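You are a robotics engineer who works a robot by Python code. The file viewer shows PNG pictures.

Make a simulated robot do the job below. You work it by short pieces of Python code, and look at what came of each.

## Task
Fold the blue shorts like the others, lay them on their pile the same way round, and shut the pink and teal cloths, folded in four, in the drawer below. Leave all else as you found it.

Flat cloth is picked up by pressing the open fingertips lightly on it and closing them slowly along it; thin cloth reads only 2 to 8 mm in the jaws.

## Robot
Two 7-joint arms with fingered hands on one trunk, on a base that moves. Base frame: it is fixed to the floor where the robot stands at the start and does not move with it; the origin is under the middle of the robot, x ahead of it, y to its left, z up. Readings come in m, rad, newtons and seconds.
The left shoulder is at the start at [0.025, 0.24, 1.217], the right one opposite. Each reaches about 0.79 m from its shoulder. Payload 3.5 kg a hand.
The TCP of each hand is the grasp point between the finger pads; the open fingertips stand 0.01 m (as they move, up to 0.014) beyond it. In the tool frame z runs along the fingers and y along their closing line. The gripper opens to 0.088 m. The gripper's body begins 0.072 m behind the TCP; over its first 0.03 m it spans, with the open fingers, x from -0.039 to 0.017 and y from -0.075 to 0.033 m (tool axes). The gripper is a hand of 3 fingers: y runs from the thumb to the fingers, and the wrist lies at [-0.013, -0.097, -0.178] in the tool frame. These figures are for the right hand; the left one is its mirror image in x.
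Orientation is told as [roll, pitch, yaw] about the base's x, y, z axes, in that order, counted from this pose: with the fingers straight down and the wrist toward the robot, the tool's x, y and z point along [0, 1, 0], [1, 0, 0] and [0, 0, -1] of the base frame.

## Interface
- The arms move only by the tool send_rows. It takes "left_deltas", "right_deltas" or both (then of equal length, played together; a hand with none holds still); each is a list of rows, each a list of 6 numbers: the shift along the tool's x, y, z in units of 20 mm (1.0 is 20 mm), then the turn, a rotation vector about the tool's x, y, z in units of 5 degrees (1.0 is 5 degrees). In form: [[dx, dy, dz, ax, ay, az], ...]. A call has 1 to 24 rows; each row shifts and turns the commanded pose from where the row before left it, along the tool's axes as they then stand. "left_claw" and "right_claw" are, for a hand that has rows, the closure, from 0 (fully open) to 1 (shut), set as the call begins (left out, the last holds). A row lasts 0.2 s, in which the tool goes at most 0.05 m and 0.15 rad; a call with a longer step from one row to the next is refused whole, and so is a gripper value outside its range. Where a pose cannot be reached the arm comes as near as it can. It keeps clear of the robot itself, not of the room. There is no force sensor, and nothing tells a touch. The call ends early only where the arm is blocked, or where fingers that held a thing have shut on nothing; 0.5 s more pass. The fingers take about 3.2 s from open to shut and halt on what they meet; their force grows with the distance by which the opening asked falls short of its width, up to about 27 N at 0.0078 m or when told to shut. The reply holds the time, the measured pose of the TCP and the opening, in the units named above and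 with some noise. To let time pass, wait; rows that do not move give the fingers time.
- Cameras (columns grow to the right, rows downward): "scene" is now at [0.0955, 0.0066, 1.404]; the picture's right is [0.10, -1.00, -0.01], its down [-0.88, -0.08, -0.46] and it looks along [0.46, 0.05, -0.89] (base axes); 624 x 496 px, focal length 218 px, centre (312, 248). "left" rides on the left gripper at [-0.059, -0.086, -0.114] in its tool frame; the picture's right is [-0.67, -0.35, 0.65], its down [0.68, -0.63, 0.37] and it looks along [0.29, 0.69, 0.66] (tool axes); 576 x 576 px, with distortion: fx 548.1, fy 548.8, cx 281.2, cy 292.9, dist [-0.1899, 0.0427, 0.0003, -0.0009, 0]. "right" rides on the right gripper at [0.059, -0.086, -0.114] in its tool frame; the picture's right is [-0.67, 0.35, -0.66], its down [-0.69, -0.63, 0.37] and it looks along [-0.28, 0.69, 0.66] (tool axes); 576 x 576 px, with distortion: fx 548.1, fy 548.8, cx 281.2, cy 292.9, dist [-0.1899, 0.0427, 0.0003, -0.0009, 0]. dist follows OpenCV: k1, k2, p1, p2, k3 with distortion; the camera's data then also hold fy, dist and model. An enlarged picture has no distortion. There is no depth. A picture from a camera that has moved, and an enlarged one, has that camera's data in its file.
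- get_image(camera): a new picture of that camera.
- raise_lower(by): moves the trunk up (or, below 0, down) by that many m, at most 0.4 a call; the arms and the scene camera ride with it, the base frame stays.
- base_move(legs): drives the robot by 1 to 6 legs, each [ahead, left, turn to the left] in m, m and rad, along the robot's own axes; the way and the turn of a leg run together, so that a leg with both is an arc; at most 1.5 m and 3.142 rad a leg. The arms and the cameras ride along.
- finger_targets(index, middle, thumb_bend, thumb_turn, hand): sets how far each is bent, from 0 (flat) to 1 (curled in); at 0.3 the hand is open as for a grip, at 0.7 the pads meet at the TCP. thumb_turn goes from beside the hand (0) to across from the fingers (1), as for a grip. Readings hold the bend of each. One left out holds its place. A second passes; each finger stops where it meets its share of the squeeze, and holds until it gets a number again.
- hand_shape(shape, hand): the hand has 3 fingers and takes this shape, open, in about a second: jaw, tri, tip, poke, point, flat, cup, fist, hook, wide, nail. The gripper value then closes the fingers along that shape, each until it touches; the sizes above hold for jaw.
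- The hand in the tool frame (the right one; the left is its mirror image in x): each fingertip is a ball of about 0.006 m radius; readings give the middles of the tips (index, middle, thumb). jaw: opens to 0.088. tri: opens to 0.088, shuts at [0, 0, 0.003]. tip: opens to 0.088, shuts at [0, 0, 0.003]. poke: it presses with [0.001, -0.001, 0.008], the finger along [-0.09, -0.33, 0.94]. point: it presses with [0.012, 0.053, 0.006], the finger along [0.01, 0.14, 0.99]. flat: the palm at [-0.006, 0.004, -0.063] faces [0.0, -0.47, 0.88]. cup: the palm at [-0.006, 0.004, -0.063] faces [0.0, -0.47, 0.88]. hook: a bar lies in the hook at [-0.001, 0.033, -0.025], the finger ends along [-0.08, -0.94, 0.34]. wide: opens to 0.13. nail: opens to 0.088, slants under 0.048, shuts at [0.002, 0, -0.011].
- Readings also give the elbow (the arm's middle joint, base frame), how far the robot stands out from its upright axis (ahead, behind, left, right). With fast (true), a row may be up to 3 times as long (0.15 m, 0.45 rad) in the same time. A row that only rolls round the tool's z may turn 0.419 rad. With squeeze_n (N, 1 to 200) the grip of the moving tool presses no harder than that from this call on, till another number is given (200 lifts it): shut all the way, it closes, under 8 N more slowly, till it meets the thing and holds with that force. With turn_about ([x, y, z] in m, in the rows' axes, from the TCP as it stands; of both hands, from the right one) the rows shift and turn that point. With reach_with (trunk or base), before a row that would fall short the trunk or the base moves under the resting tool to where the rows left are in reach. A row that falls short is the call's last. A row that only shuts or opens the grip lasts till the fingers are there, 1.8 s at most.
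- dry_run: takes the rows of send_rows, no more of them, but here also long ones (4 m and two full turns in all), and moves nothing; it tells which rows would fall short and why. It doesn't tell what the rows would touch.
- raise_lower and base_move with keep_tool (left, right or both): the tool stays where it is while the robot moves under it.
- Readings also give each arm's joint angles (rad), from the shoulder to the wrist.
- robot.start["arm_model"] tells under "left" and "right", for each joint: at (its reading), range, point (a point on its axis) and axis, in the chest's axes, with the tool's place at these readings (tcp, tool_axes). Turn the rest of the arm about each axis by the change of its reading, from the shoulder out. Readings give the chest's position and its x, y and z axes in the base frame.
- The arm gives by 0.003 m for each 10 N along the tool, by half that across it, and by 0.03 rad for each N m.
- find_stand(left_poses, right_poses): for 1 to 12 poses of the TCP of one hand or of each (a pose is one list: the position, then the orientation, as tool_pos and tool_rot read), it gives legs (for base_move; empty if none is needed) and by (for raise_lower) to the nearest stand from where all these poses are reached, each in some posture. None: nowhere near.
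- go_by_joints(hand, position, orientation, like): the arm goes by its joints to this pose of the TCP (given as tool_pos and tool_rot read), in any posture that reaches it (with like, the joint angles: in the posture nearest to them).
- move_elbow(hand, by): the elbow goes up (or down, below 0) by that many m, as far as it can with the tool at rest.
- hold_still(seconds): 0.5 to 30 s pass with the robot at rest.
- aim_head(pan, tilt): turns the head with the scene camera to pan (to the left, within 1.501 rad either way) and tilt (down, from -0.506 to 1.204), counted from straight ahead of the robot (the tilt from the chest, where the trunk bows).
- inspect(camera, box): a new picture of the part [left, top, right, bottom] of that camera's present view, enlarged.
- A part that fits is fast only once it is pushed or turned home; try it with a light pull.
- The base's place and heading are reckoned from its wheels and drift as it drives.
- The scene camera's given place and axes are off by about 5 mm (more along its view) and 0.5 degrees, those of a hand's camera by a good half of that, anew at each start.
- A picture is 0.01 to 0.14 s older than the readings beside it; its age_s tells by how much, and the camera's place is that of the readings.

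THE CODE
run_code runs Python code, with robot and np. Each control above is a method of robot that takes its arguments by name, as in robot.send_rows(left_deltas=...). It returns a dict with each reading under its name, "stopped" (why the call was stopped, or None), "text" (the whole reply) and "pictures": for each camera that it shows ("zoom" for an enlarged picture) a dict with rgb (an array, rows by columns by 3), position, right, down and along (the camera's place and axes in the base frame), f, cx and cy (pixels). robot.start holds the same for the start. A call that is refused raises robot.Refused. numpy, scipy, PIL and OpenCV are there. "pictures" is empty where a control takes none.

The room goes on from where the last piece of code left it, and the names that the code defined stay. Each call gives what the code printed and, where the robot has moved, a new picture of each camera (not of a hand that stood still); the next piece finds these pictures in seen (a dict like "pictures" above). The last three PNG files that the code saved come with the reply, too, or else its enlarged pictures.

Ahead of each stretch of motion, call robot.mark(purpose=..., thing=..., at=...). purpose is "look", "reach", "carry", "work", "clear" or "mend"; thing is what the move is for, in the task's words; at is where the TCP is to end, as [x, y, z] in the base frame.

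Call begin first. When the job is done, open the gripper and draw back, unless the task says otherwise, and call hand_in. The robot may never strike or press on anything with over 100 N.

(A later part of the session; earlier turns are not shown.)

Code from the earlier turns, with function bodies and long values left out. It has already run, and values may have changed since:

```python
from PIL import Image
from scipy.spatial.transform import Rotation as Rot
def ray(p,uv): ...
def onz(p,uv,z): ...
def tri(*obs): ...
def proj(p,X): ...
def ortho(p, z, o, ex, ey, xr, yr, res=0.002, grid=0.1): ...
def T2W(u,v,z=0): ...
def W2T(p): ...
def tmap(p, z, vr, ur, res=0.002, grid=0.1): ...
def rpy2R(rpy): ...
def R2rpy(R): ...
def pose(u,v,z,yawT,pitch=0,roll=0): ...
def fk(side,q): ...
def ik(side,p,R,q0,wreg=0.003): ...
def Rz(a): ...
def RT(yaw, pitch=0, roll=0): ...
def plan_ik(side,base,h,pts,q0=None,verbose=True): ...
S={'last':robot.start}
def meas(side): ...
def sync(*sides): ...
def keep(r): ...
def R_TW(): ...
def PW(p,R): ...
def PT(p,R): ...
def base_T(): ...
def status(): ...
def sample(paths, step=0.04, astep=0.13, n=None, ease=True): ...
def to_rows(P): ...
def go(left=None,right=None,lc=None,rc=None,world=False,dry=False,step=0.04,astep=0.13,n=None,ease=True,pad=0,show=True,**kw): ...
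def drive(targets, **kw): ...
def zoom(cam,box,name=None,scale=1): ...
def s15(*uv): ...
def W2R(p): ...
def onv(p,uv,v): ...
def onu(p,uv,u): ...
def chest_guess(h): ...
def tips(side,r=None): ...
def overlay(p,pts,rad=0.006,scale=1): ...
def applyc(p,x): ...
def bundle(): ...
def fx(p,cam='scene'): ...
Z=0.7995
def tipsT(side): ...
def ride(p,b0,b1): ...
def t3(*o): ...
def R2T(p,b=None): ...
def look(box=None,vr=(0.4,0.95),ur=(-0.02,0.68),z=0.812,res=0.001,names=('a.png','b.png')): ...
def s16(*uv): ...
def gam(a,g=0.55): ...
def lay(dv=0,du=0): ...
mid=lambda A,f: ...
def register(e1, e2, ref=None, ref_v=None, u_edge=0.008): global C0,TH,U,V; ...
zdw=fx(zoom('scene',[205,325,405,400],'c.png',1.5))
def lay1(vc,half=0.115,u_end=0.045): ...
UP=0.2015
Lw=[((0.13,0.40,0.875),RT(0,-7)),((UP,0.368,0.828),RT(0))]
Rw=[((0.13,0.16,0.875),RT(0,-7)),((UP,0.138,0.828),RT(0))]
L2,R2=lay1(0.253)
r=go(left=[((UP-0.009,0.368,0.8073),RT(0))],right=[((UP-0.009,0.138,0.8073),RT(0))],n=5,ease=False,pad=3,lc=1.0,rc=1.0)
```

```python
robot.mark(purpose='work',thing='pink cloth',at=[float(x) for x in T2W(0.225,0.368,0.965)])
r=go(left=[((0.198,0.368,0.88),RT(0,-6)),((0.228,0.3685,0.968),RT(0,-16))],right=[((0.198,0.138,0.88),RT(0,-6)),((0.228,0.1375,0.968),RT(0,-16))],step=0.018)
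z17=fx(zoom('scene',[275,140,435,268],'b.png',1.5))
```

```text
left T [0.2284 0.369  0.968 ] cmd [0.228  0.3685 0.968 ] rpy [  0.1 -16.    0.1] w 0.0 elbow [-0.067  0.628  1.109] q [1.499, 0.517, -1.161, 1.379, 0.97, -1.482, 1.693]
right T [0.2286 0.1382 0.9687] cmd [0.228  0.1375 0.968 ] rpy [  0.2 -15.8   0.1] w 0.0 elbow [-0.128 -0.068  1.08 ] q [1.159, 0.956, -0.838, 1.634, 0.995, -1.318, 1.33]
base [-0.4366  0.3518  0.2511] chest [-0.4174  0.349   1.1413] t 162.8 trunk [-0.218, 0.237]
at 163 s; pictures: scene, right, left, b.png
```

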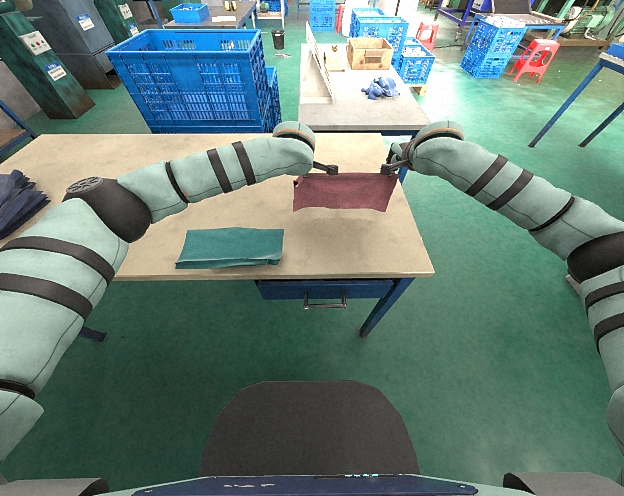

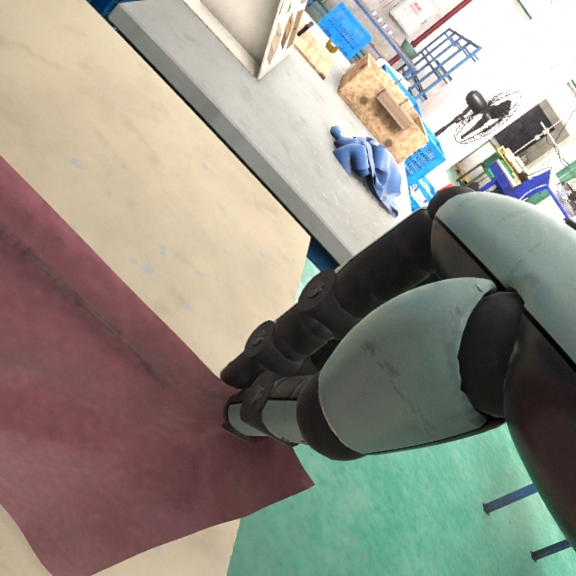

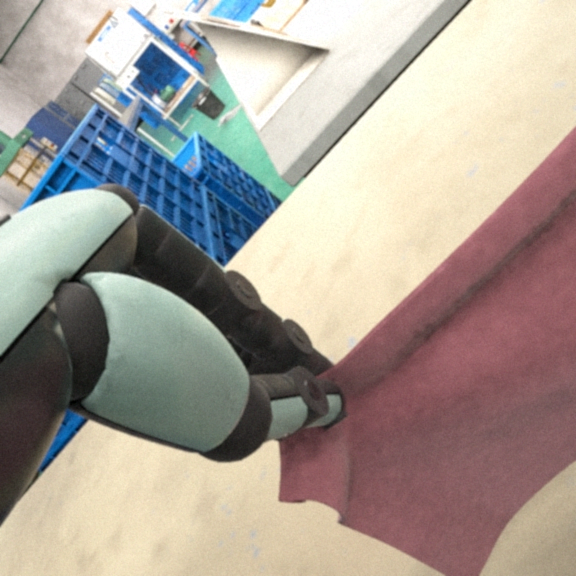

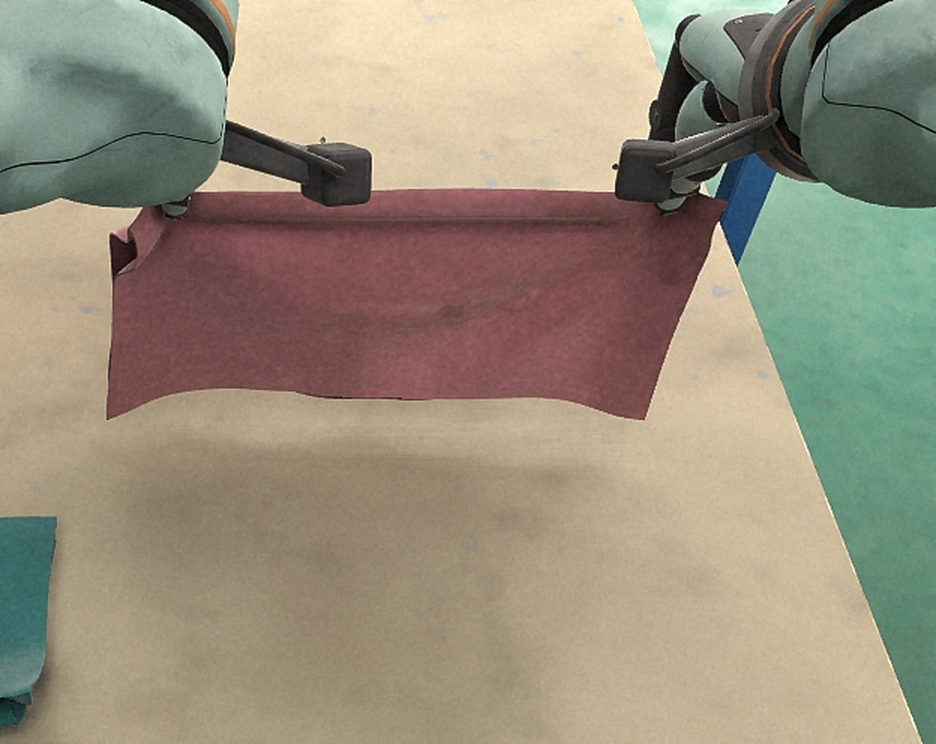

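```python
pts=[(0.205,0.943,-20),(0.125,0.874,-29),(0.062,0.83,-37),(0.035,0.816,-40)]
robot.mark(purpose='work',thing='pink cloth',at=[float(x) for x in T2W(0.035,0.368,0.816)])
r=go(left=[((u,0.3685,z),RT(0,p)) for u,z,p in pts],right=[((u,0.1375,z),RT(0,p)) for u,z,p in pts],step=0.015)
Z16=look([275,205,415,300],vr=(0.0,0.5),ur=(-0.04,0.3),z=0.802)
```

```text
left T [0.0348 0.369  0.8167] cmd [0.035  0.3685 0.816 ] rpy [ -0.2 -39.9  -0. ] w 0.0 elbow [-0.146  0.664  0.951] q [0.962, 0.476, -1.503, 1.911, 0.147, -2.016, 2.4]
right T [0.0347 0.1389 0.8166] cmd [0.035  0.1375 0.816 ] rpy [  0.1 -39.8   0.1] w 0.0 elbow [-0.293 -0.119  0.956] q [0.36, 0.974, -0.939, 2.166, -0.325, -1.3, 1.981]
base [-0.4366  0.3518  0.2511] chest [-0.4194  0.3489  1.1411] t 167.1 trunk [-0.218, 0.237]
at 167 s; pictures: scene, right, left, b.png, a.png
```

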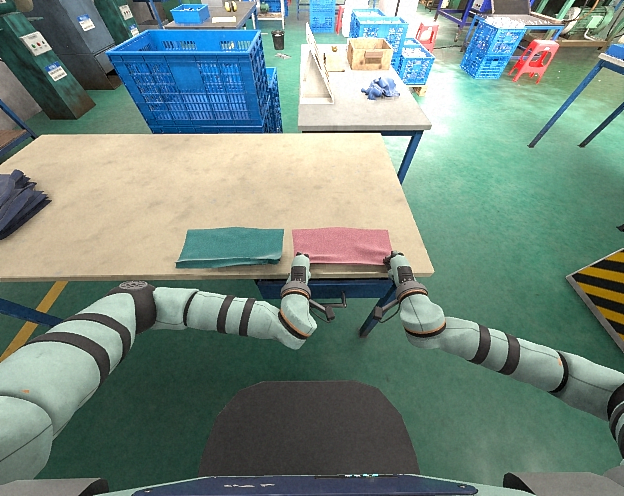

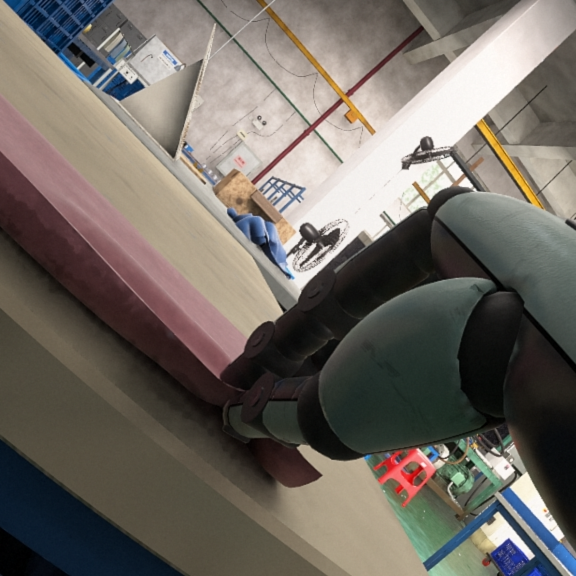

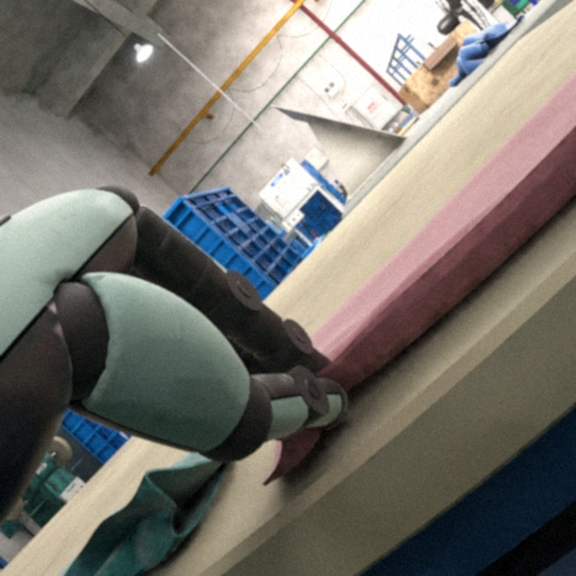

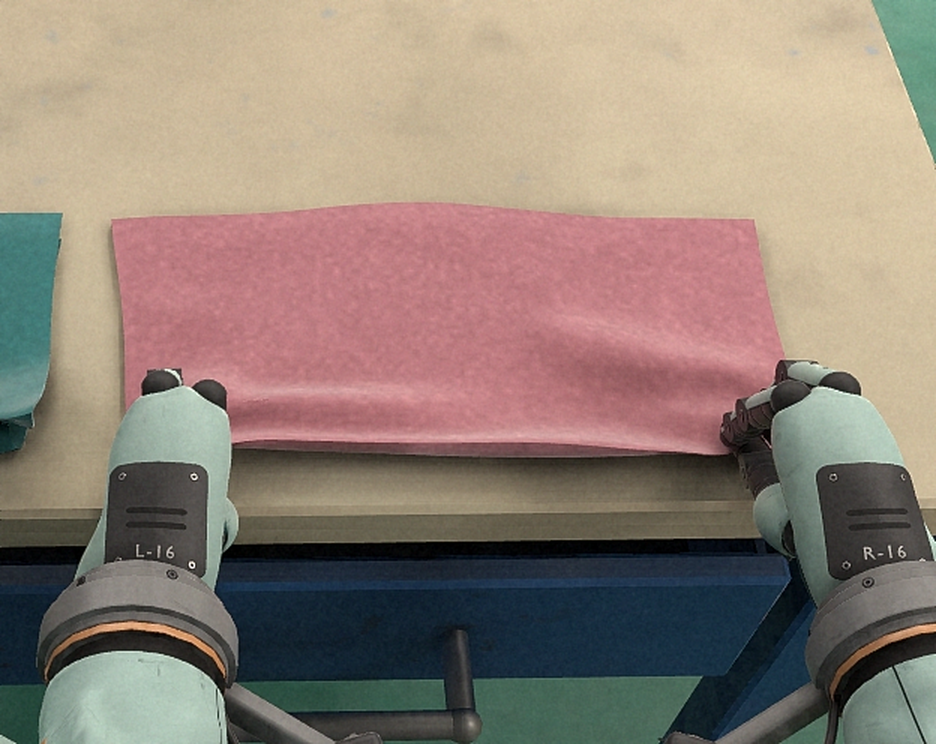

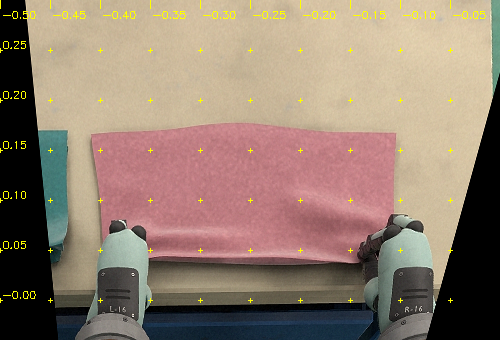

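```python
print('striped thing',W2T(onz(fx(seen['scene']),(567,276),0.05)))
robot.mark(purpose='clear',thing='pink cloth',at=[float(x) for x in T2W(0.0,0.37,0.87)])
r=go(left=[((0.034,0.3685,0.820),RT(0,-40))],right=[((0.034,0.1375,0.820),RT(0,-40))],n=3,pad=2,ease=False,lc=0.78,rc=0.78,show=False)
r=go(left=[((0.015,0.3685,0.820),RT(0,-39)),((0.0,0.37,0.83),RT(0,-36)),((0.005,0.50,0.88),RT(0,-30))],right=[((0.015,0.1375,0.820),RT(0,-39)),((0.0,0.137,0.83),RT(0,-36)),((0.03,0.13,0.89),RT(20,-15))],step=0.02)
Z16=look([160,205,415,300],vr=(0.0,0.8),ur=(-0.04,0.25),z=0.802)
robot.mark(purpose='reach',thing='drawer',at=[float(x) for x in T2W(-0.035,0.32,0.673)])
r=drive([(-0.56,0.075,0)])
```

```text
striped thing [ 0.4062 -1.3619  0.05  ]
left T [0.0049 0.5015 0.8798] cmd [0.005 0.5   0.88 ] rpy [ -0.4 -30.    0.1] w 0.0216 elbow [-0.184  0.8    1.026] q [0.92, 1.007, -1.333, 2.423, 0.377, -1.908, 2.272]
right T [0.03   0.131  0.8901] cmd [0.03 0.13 0.89] rpy [ -0.2 -14.9  20. ] w 0.0207 elbow [-0.248 -0.165  1.103] q [0.757, 1.412, -0.929, 2.323, 0.682, -0.963, 1.424]
base [-0.4366  0.3518  0.2511] chest [-0.4191  0.3497  1.1407] t 170.8 trunk [-0.218, 0.237]
legs [[-0.124 -0.277 -0.004]]
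left T [-0.1161  0.2159  0.8805] cmd [-0.1161  0.2159  0.8805] rpy [  0.  -30.   -0.2] w 0.0216 elbow [-0.303  0.515  1.025] q [0.92, 1.004, -1.332, 2.423, 0.38, -1.915, 2.269]
right T [-0.0924 -0.1544  0.8899] cmd [-0.0924 -0.1544  0.8899] rpy [ -0.1 -15.   19.7] w 0.0207 elbow [-0.372 -0.449  1.103] q [0.756, 1.412, -0.927, 2.323, 0.681, -0.965, 1.426]
base [-0.5556  0.0678  0.3084] chest [-0.5409  0.0656  1.1407] t 173.3 trunk [-0.218, 0.237]
at 173 s; pictures: scene, right, left, b.png, a.png
```

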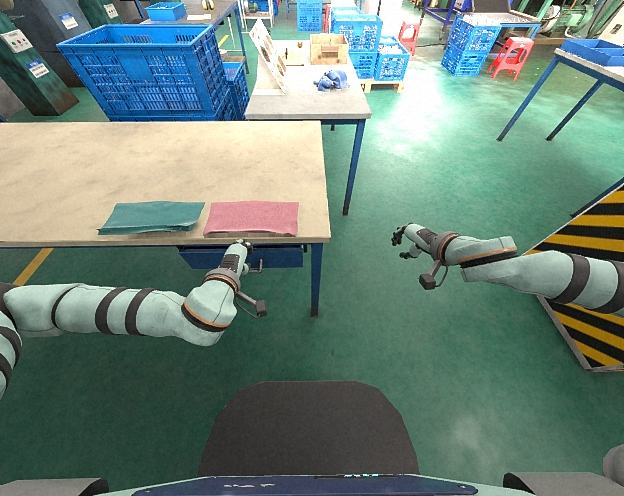

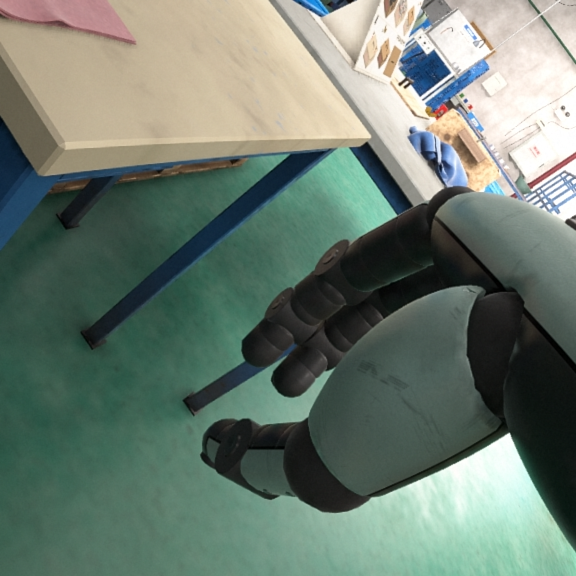

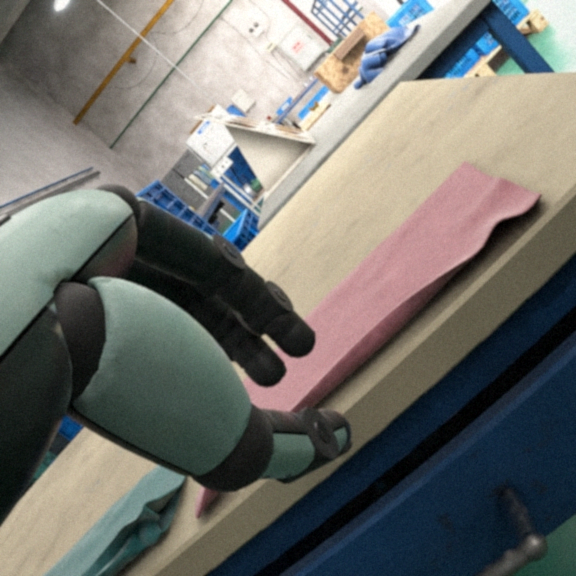

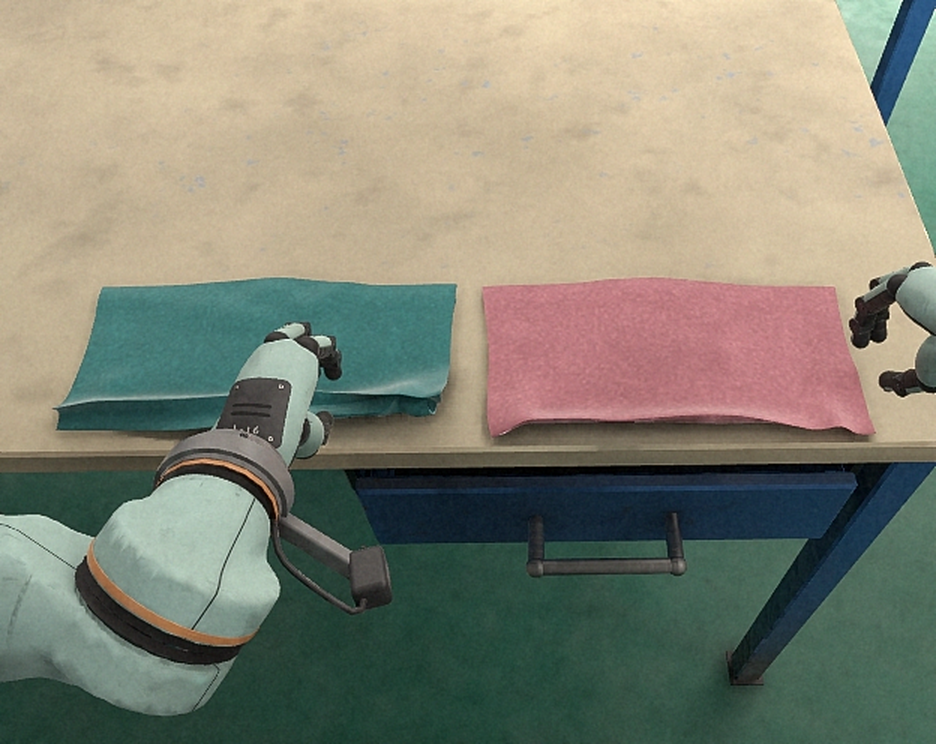

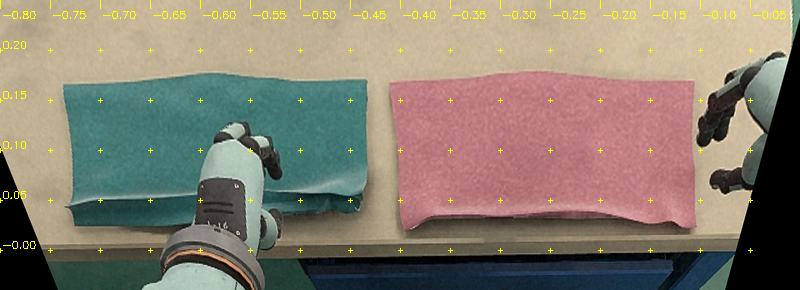

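```python
P14=dict(seen)
zh_=fx(zoom('scene',[170,225,330,290],'a.png',1.5));zl_=fx(zoom('left',[446,446,576,576],'b.png'),'left')
print('prev view',t3((Z16,s15(536,569)),(zdw,s15(291,455))),t3((Z16,s15(678,567)),(zdw,s15(484,454))))
print('now',t3((fx(P14['left'],'left'),(535,547)),(fx(P14['scene']),(260,270))),W2T(onz(fx(P14['left'],'left'),(535,547),0.673)),W2T(onz(fx(P14['left'],'left'),(506,494),0.673)))
print('table corner',W2T(onz(fx(P14['right'],'right'),(64,146),Z)))
r=keep(robot.hand_shape(shape='hook',hand='left'));print(r['left_fingertips'],r['left_bend'],r['left_width'])
```

```text
prev view (array([-0.0348,  0.3621,  0.6675]), array([0.0015, 0.0015])) (array([-0.033 ,  0.2399,  0.6668]), array([0.0021, 0.0021]))
now (array([-0.0234,  0.2417,  0.6642]), array([0.0008, 0.0008])) [-0.0308  0.2398  0.673 ] [0.0172 0.242  0.673 ]
table corner [0.0182 0.0029 0.7995]
[[-0.0071, 0.0292, -0.0128], [0.008, 0.0325, -0.0068], [-0.0408, 0.042, -0.0353]] [0.57, 0.49, 0.72, 0.12] 0.04
at 175 s; pictures: scene, left, a.png, b.png
```

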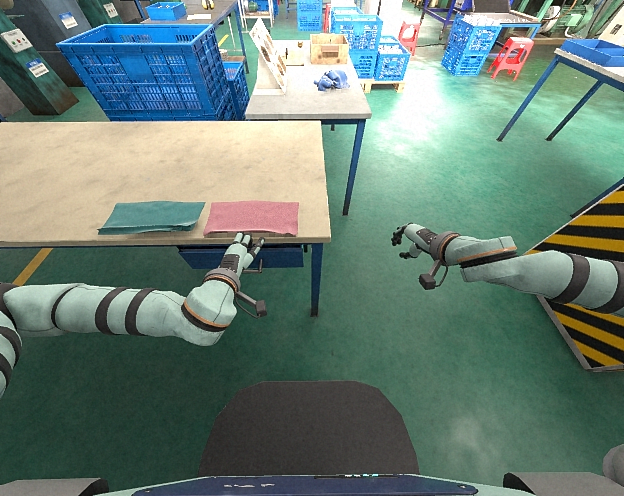

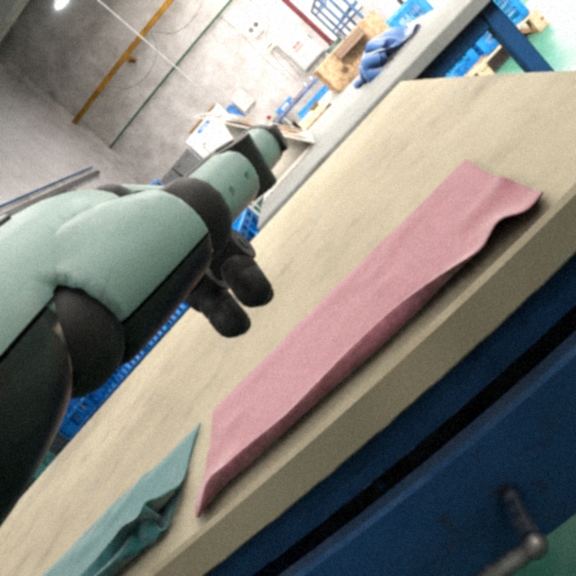

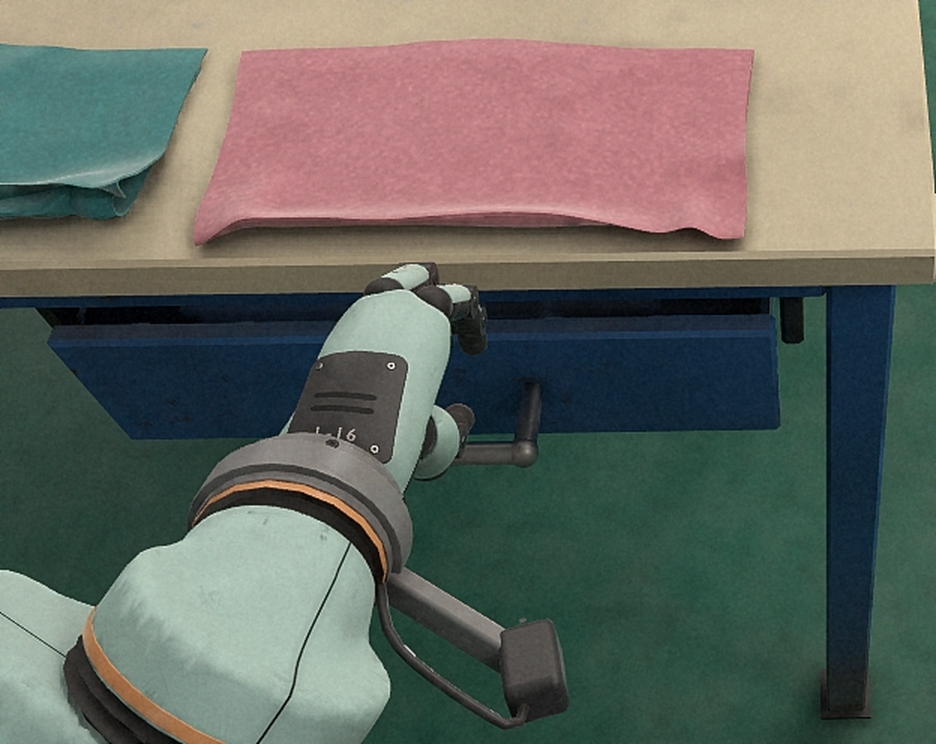

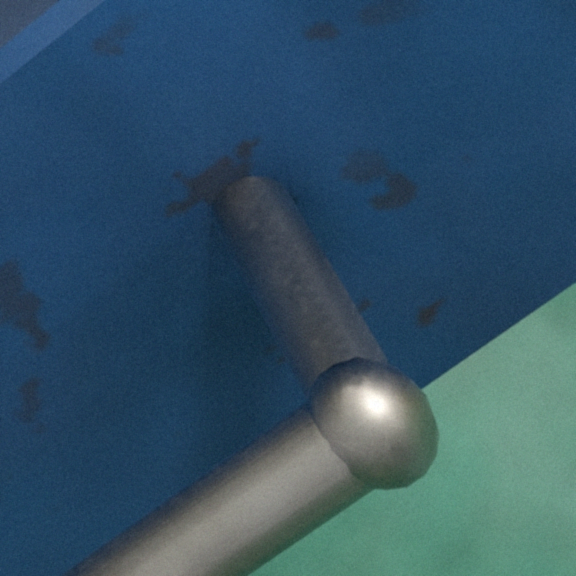

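```python
RH=RT(0,-50);VH=0.322
Lw=[((-0.105,0.29,0.77),RT(0,-42)),((-0.075,VH,0.69),RH),((-0.028,VH,0.672),RH)]
r=go(left=Lw+[((-0.022,VH,0.631),RH),((-0.15,VH,0.631),RH),((-0.29,VH,0.631),RH)],dry=True)
q=plan_ik('left',base_T(),-0.076,Lw+[((-0.022,VH,0.631),RH),((-0.15,VH,0.631),RH),((-0.29,VH,0.631),RH)],np.array(S['last']['left_joint angles']))
robot.mark(purpose='reach',thing='drawer',at=[float(x) for x in T2W(-0.022,VH,0.631)])
if 'every row is in reach' in r['text']:
    r=go(left=Lw,step=0.03);print(tipsT('left'))
    zh_=fx(zoom('scene',[180,225,300,320],'a.png',1.5))
```

```text
19 rows: every row is in reach
left fingertips at the last pose, as now bent (base frame): [[0.424, 0.28, 0.661], [0.441, 0.286, 0.66], [0.393, 0.265, 0.685]]
left [-0.105  0.29   0.77 ] err 0.0001 q [ 0.81  1.04 -1.65  2.05 -0.29 -1.69  2.62] sh [-0.48  0.31  1.14] elb [-0.33  0.53  1.01] wr [-0.3   0.3   0.84]
left [-0.075  0.322  0.69 ] err 0.0001 q [ 0.74  0.86 -1.71  1.55 -0.52 -1.65  2.92] sh [-0.48  0.31  1.14] elb [-0.33  0.5   0.96] wr [-0.27  0.33  0.73]
left [-0.028  0.322  0.672] err 0.0000 q [ 0.81  0.76 -1.72  1.32 -0.53 -1.52  2.97] sh [-0.48  0.31  1.14] elb [-0.31  0.47  0.95] wr [-0.23  0.33  0.71]
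left [-0.022  0.322  0.631] err 0.0002 q [ 0.66  0.62 -1.51  1.05 -0.8  -1.34  2.98] sh [-0.49  0.31  1.14] elb [-0.34  0.44  0.91] wr [-0.22  0.33  0.67]
left [-0.15   0.322  0.631] err 0.0000 q [ 0.43  0.76 -1.5   1.4  -0.83 -1.6   2.93] sh [-0.49  0.31  1.14] elb [-0.41  0.49  0.91] wr [-0.35  0.33  0.67]
left [-0.29   0.322  0.631] err 0.0000 q [ 0.13  0.8  -1.49  1.52 -0.97 -1.82  2.98] sh [-0.5   0.31  1.14] elb [-0.5  0.5  0.9] wr [-0.49  0.33  0.67]
left T [-0.0273  0.3231  0.6712] cmd [-0.028  0.322  0.672] rpy [  0.1 -50.   -0.3] w 0.0398 elbow [-0.342  0.476  0.937] q [0.684, 0.763, -1.515, 1.309, -0.712, -1.374, 2.862]
right T [-0.0919 -0.1531  0.8899] cmd [-0.0924 -0.1544  0.8899] rpy [ -0.2 -14.9  19.7] w 0.0207 elbow [-0.371 -0.448  1.103] q [0.757, 1.414, -0.927, 2.325, 0.681, -0.967, 1.428]
base [-0.5556  0.0679  0.3084] chest [-0.54    0.0669  1.1402] t 177.6 trunk [-0.218, 0.237]
[[-0.0202  0.3161  0.7022]
 [-0.014   0.3321  0.7007]
 [-0.0276  0.2823  0.7245]]
at 178 s; pictures: scene, left, a.png
```

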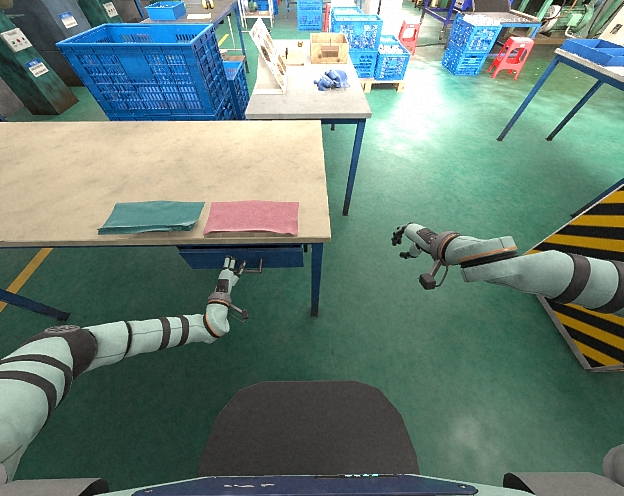

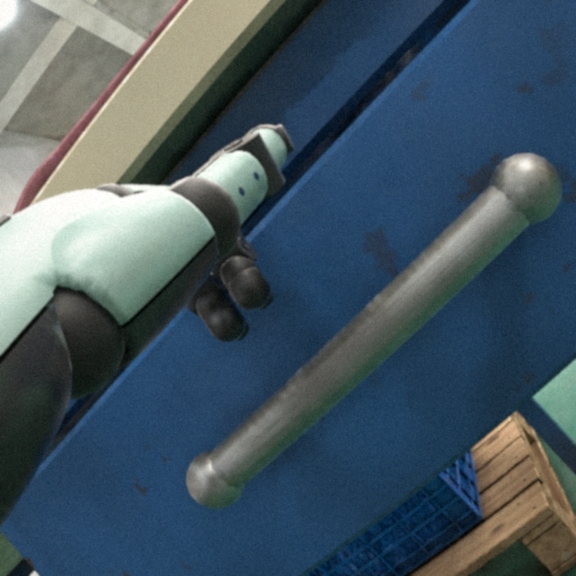

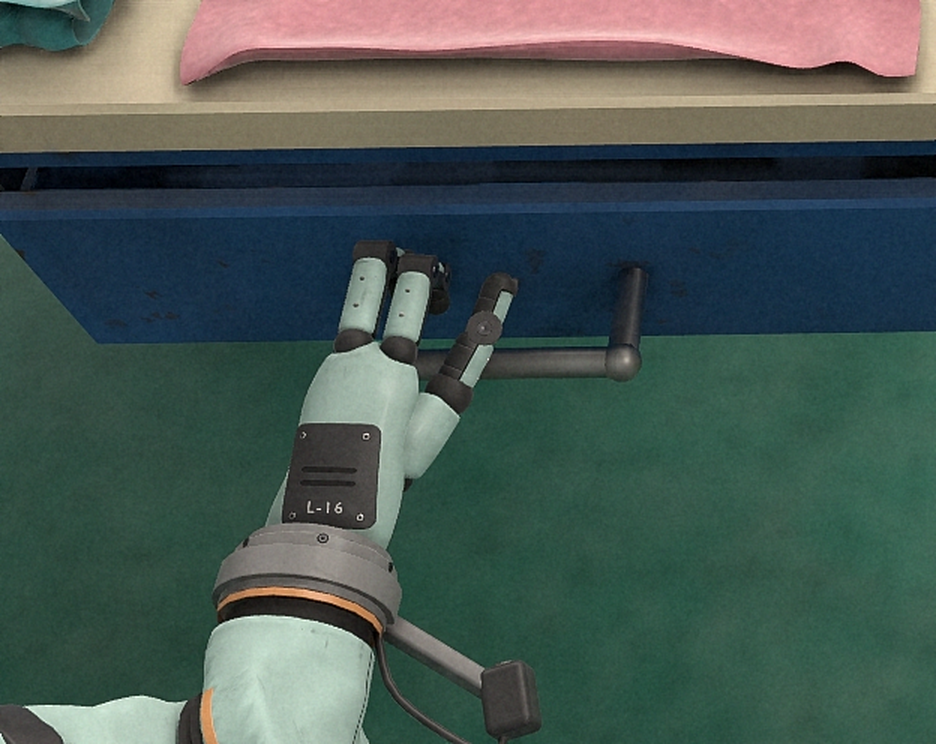

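```python
L15=fx(seen['left'],'left')
print(t3((L15,(526,188)),(zh_,s15(622,362))),t3((L15,(526,188)),(zl_,(374,423))))
print(onu(L15,(215,480),-0.028),onu(L15,(526,188),-0.028))
print('panel',W2T(onz(zh_,s15(634,273),0.669)),'panel top',onu(zh_,s15(450,212),0.017),'bottom',onu(zh_,s15(700,334),0.017))
```

```text
(array([-0.0303,  0.2419,  0.668 ]), array([0.0012, 0.0012])) (array([-0.0253,  0.2422,  0.668 ]), array([0.0001, 0.0001]))
[-0.028   0.3632  0.6681] [-0.028   0.2428  0.6683]
panel [0.0152 0.2412 0.669 ] panel top [0.017  0.3129 0.716 ] bottom [0.017  0.22   0.6104]
at 178 s; pictures: none, as the robot has not moved
```

```python
r=go(left=[((-0.0205,VH,0.658),RH),((-0.0205,VH,0.640),RH),((-0.024,VH,0.629),RH)],step=0.01,show=False)
robot.mark(purpose='work',thing='drawer',at=[float(x) for x in T2W(-0.29,VH,0.629)])
r=go(left=[((-0.075,VH,0.629),RH)],step=0.008);print(tipsT('left'),r['left_bend'])
zh_=fx(zoom('scene',[160,225,320,340],'a.png',1.5))
```

```text
left T [-0.0687  0.3226  0.6271] cmd [-0.075  0.322  0.629] rpy [  0.3 -49.   -0.2] w 0.0398 elbow [-0.374  0.463  0.908] q [0.548, 0.686, -1.454, 1.204, -0.841, -1.386, 2.913]
right T [-0.0912 -0.1534  0.8894] cmd [-0.0924 -0.1544  0.8899] rpy [ -0.2 -14.9  19.7] w 0.0207 elbow [-0.372 -0.449  1.103] q [0.754, 1.414, -0.927, 2.327, 0.679, -0.967, 1.429]
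base [-0.5556  0.0679  0.3084] chest [-0.538   0.0668  1.1406] t 181.1 trunk [-0.218, 0.237]
[[-0.0611  0.3155  0.6579]
 [-0.0549  0.3316  0.6564]
 [-0.069   0.2817  0.6808]] [0.59, 0.53, 0.79, 0.13]
at 181 s; pictures: scene, left, a.png
```

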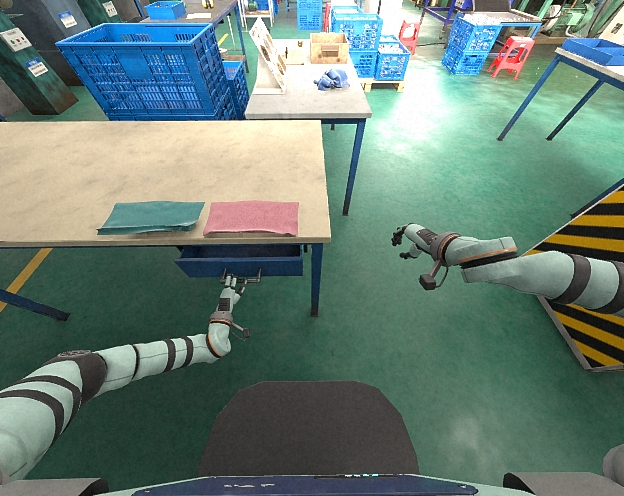

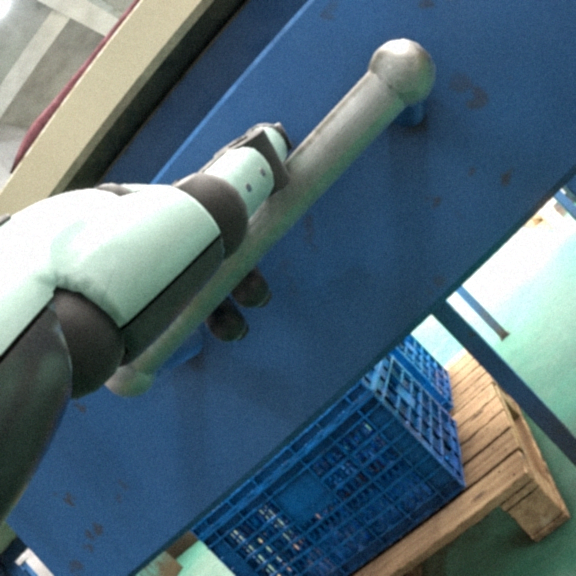

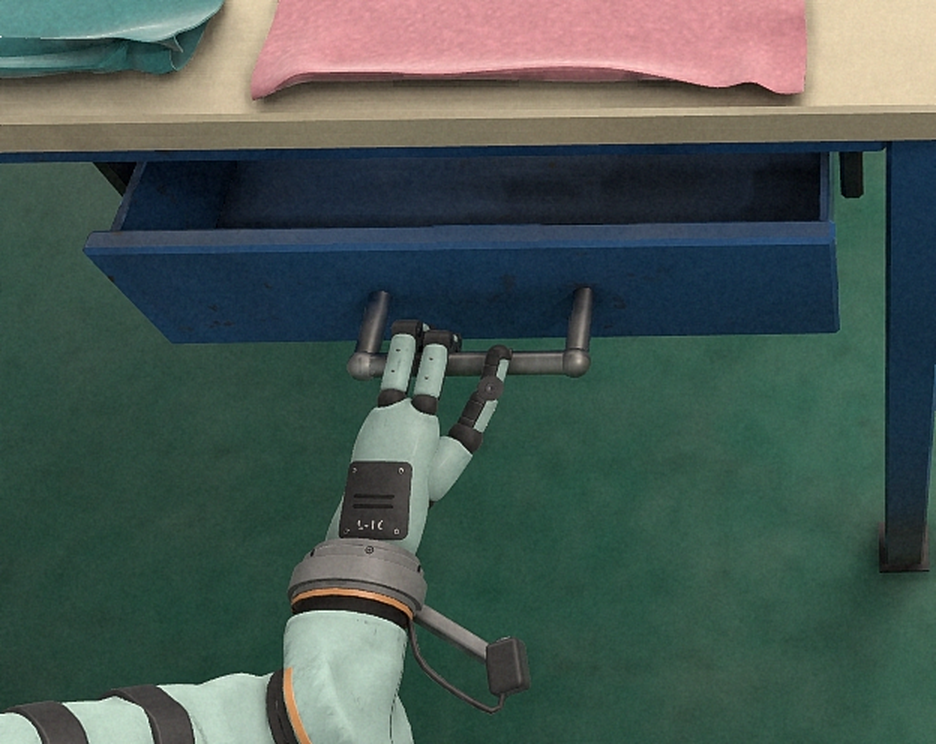

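```python
r=go(left=[((-0.225,VH,0.630),RH)],step=0.016)
lag=W2T(meas('left')[0])[0]+0.225;print('lag',lag)
zh_=fx(zoom('scene',[130,225,330,385],'a.png',1.5));Image.fromarray(gam(np.array(Image.open('a.png')),0.65)).save('a.png')
```

```text
left T [-0.2188  0.3215  0.6279] cmd [-0.225  0.322  0.63 ] rpy [  0.3 -49.   -0. ] w 0.0396 elbow [-0.46   0.498  0.905] q [0.264, 0.791, -1.473, 1.492, -0.906, -1.67, 2.916]
right T [-0.0911 -0.1534  0.8894] cmd [-0.0924 -0.1544  0.8899] rpy [ -0.1 -14.9  19.7] w 0.0207 elbow [-0.372 -0.449  1.103] q [0.756, 1.412, -0.927, 2.325, 0.679, -0.967, 1.428]
base [-0.5556  0.0679  0.3084] chest [-0.5384  0.0666  1.1407] t 183.7 trunk [-0.218, 0.237]
lag 0.006157113736649844
at 184 s; pictures: scene, left, a.png
```

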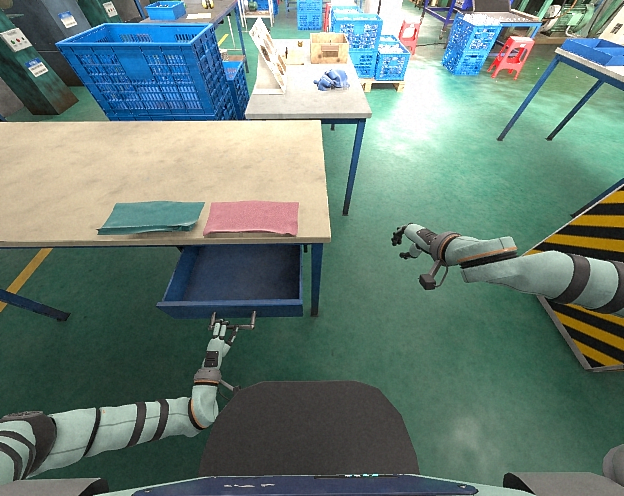

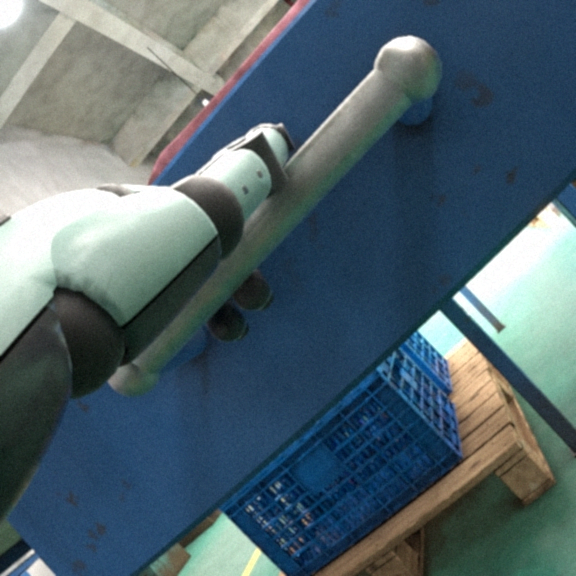

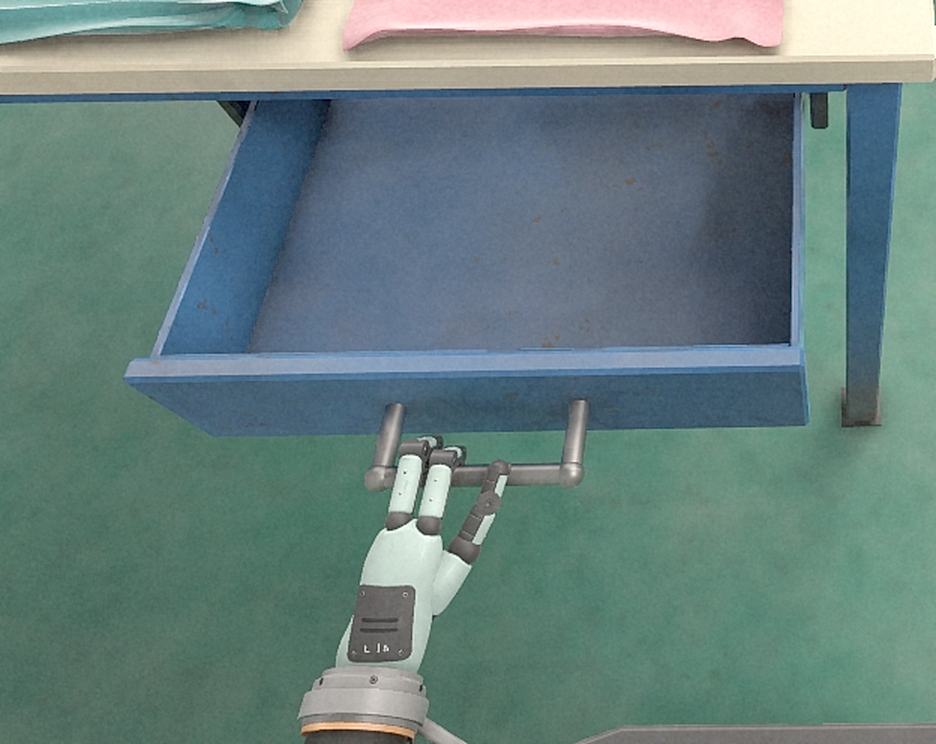

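```python
r=go(left=[((-0.258,VH,0.630),RH)],step=0.011,show=False)
lag=W2T(meas('left')[0])[0]+0.258;print('lag',lag)
if lag<0.010:
    r=go(left=[((-0.285,VH,0.630),RH)],step=0.011);print('lag',W2T(meas('left')[0])[0]+0.285)
zh_=fx(zoom('scene',[120,225,335,395],'a.png',1.5));Image.fromarray(gam(np.array(Image.open('a.png')),0.65)).save('a.png')
```

```text
lag 0.005731076016278758
left T [-0.2789  0.3212  0.6273] cmd [-0.285  0.322  0.63 ] rpy [  0.4 -48.9  -0.2] w 0.0396 elbow [-0.495  0.503  0.904] q [0.148, 0.799, -1.489, 1.525, -0.955, -1.773, 2.955]
right T [-0.0911 -0.1539  0.8893] cmd [-0.0924 -0.1544  0.8899] rpy [ -0.1 -14.9  19.7] w 0.0207 elbow [-0.372 -0.449  1.103] q [0.756, 1.412, -0.927, 2.325, 0.679, -0.965, 1.428]
base [-0.5555  0.0678  0.3084] chest [-0.5387  0.0662  1.1406] t 185.9 trunk [-0.218, 0.237]
lag 0.006121864601195681
at 186 s; pictures: scene, left, a.png
```

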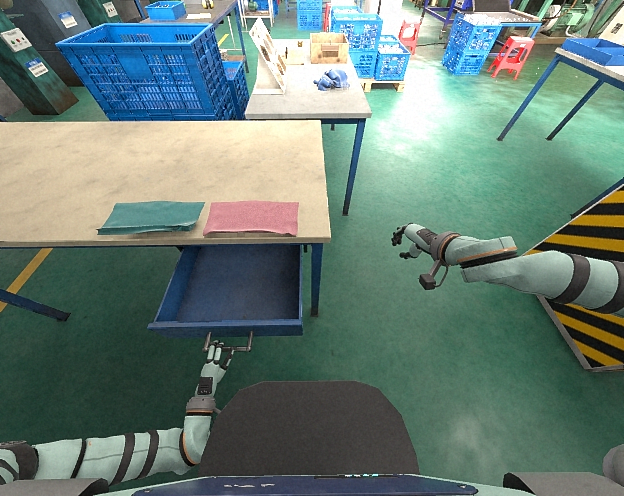

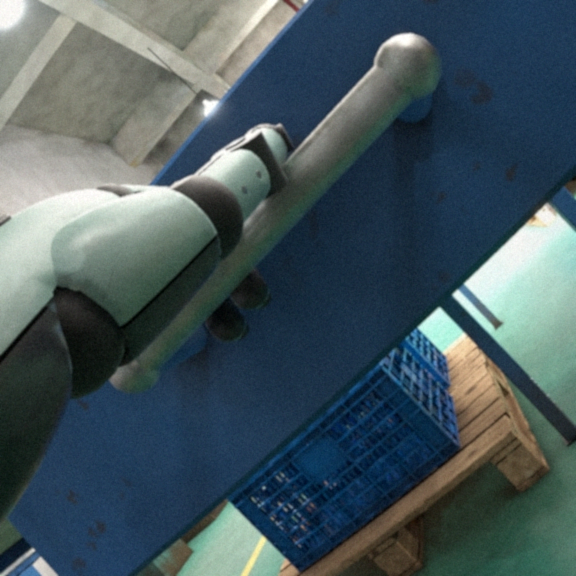

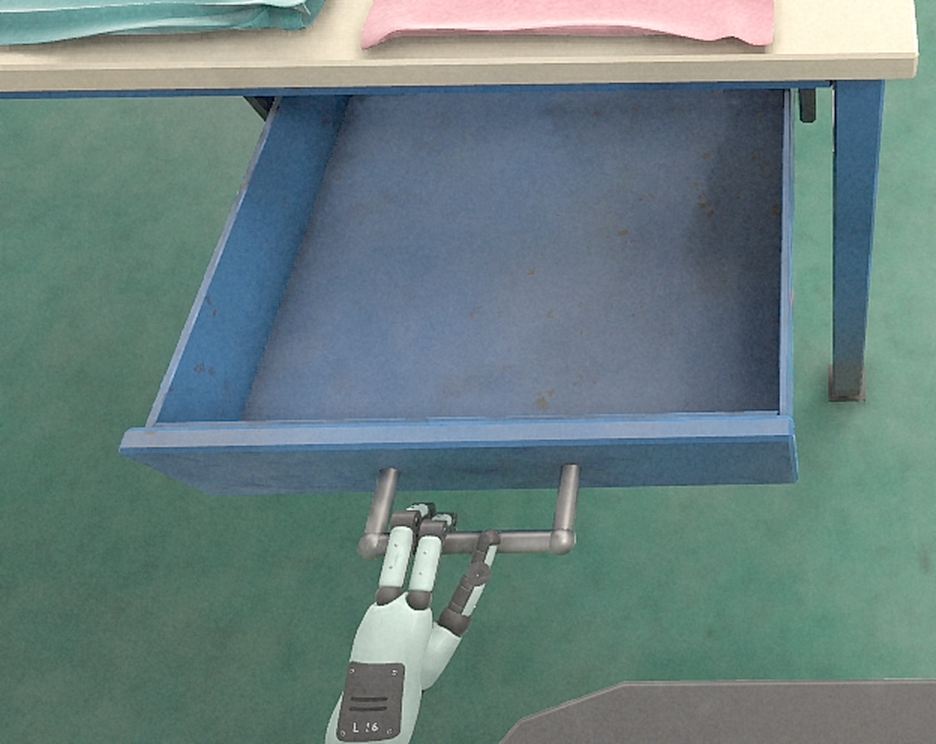

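```python
zD=zh_
print('bar',W2T(onz(zD,s15(372,545),0.668)),W2T(onz(zD,s15(562,542),0.668)))
print('panel top corners',[W2T(onz(zD,s15(*uv),0.718)) for uv in [(126,430),(120,447),(792,416),(794,434)]])
for zt_ in (0.70,0.71):
    a=[W2T(onz(zD,s15(*uv),zt_)) for uv in [(281,97),(157,426),(783,90),(779,412)]];print(zt_,a)
    vw=(a[0][1]+a[1][1])/2
    print('  floor',onv(zD,s15(348,97),a[0][1]),onv(zD,s15(241,420),a[1][1]))
print('edge',W2T(onz(zD,s15(500,58),Z)),'under',onu(zD,s15(500,84),0.008),onu(zD,s15(500,90),0.03))
Z17=look([90,190,320,250],vr=(0.0,0.8),ur=(-0.04,0.25),z=0.803)
```

```text
bar [-0.2793  0.358   0.668 ] [-0.278   0.2367  0.668 ]
panel top corners [array([-0.2209,  0.5096,  0.718 ]), array([-0.2313,  0.5089,  0.718 ]), array([-0.2132,  0.0888,  0.718 ]), array([-0.2245,  0.0872,  0.718 ])]
0.7 [array([0.0509, 0.5107, 0.7   ]), array([-0.2131,  0.5036,  0.7   ]), array([0.058 , 0.1027, 0.7   ]), array([-0.2051,  0.0981,  0.7   ])]
  floor [0.1135 0.5107 0.6126] [-0.1831  0.5036  0.6129]
0.71 [array([0.0438, 0.5037, 0.71  ]), array([-0.216 ,  0.4967,  0.71  ]), array([0.0507, 0.1021, 0.71  ]), array([-0.2082,  0.0976,  0.71  ])]
  floor [0.1053 0.5037 0.624 ] [-0.1865  0.4967  0.6243]
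edge [0.0136 0.2975 0.7995] under [0.008  0.303  0.7762] [0.03   0.318  0.7385]
at 186 s; pictures: b.png, a.png
```

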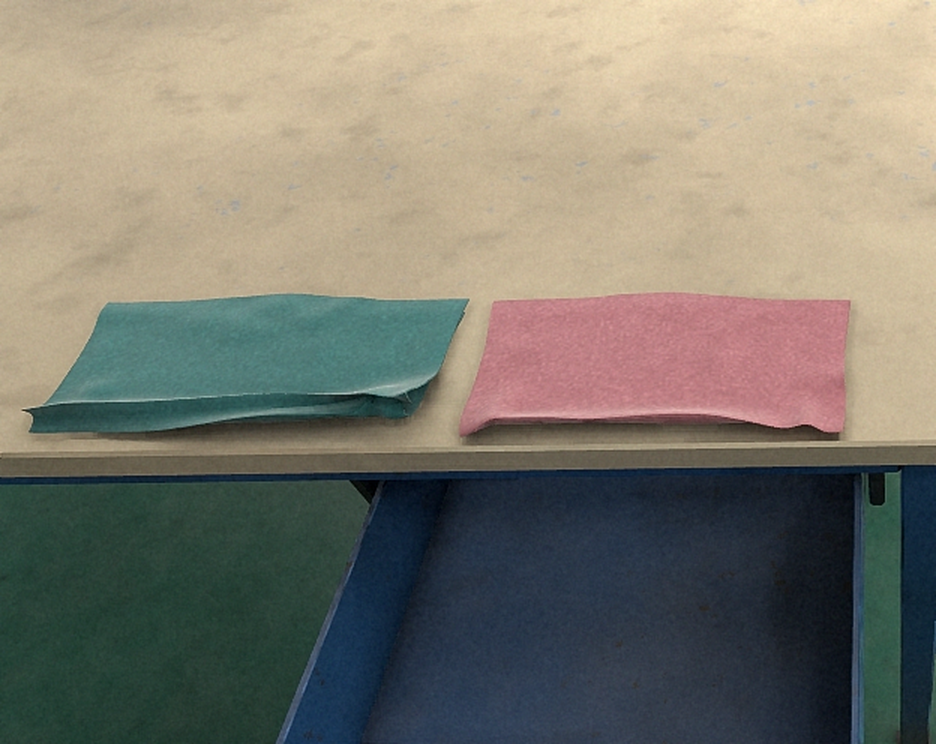

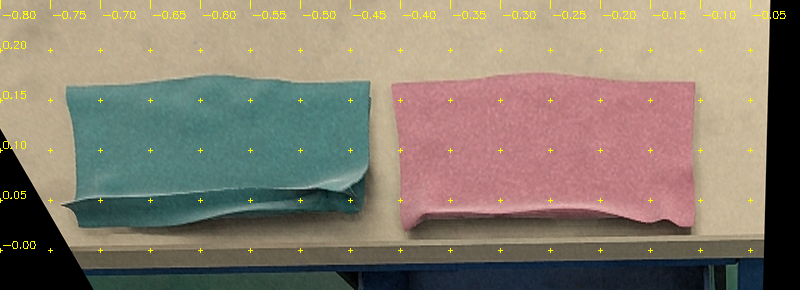

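```python
def R2(side,lean=0,tilt=0,dyaw=0):
    return Rot.from_euler('x',tilt,degrees=True).as_matrix()@Rot.from_euler('y',-lean,degrees=True).as_matrix()@RT((-90 if side=='left' else 90)+dyaw)
robot.mark(purpose='clear',thing='drawer',at=[float(x) for x in T2W(-0.27,VH,0.68)])
r=go(left=[((-0.2715,VH,0.631),RH),((-0.270,VH,0.645),RH),((-0.273,VH+0.002,0.685),RH)],step=0.012,show=False)
Lw=[((-0.262,0.345,0.77),RT(-15,-38)),((-0.17,0.33,0.87),RT(-55,-15)),((0.0,0.29,0.89),R2('left',12))]
Rw=[((-0.09,-0.10,0.89),RT(35,-10)),((-0.07,0.0,0.89),RT(60,-3)),((-0.05,0.12,0.89),R2('right',10,0,-8))]
r=go(left=Lw,right=Rw,dry=True)
if 'every row is in reach' in r['text']:
    robot.mark(purpose='reach',thing='pink cloth',at=[float(x) for x in T2W(0.152,0.255,0.808)])
    r=go(left=Lw,right=Rw,rc=0.565)
    r=keep(robot.hand_shape(shape='jaw',hand='left'))
```

```text
17 rows: every row is in reach
left fingertips at the last pose, as now bent (base frame): [[0.567, 0.042, 0.902], [0.576, 0.028, 0.9], [0.532, 0.062, 0.915]]
right fingertips at the last pose, as now bent (base frame): [[0.444, -0.009, 0.886], [0.452, -0.021, 0.888], [0.42, -0.032, 0.887]]
left T [0.0011 0.2913 0.8885] cmd [-0.    0.29  0.89] rpy [ 12.1   0.  -90.2] w 0.0398 elbow [-0.279  0.522  1.101] q [1.162, 1.117, -1.045, 1.485, -1.508, 1.157, 1.592]
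right T [-0.0497  0.1211  0.8894] cmd [-0.05  0.12  0.89] rpy [-9.8 -1.2 81.8] w 0.0372 elbow [-0.192 -0.242  1.093] q [1.422, 0.623, -1.269, 1.623, 1.571, -0.951, 0.082]
base [-0.5556  0.0679  0.3084] chest [-0.539   0.0683  1.1406] t 193.0 trunk [-0.218, 0.237]
at 194 s; pictures: scene, right, left
```

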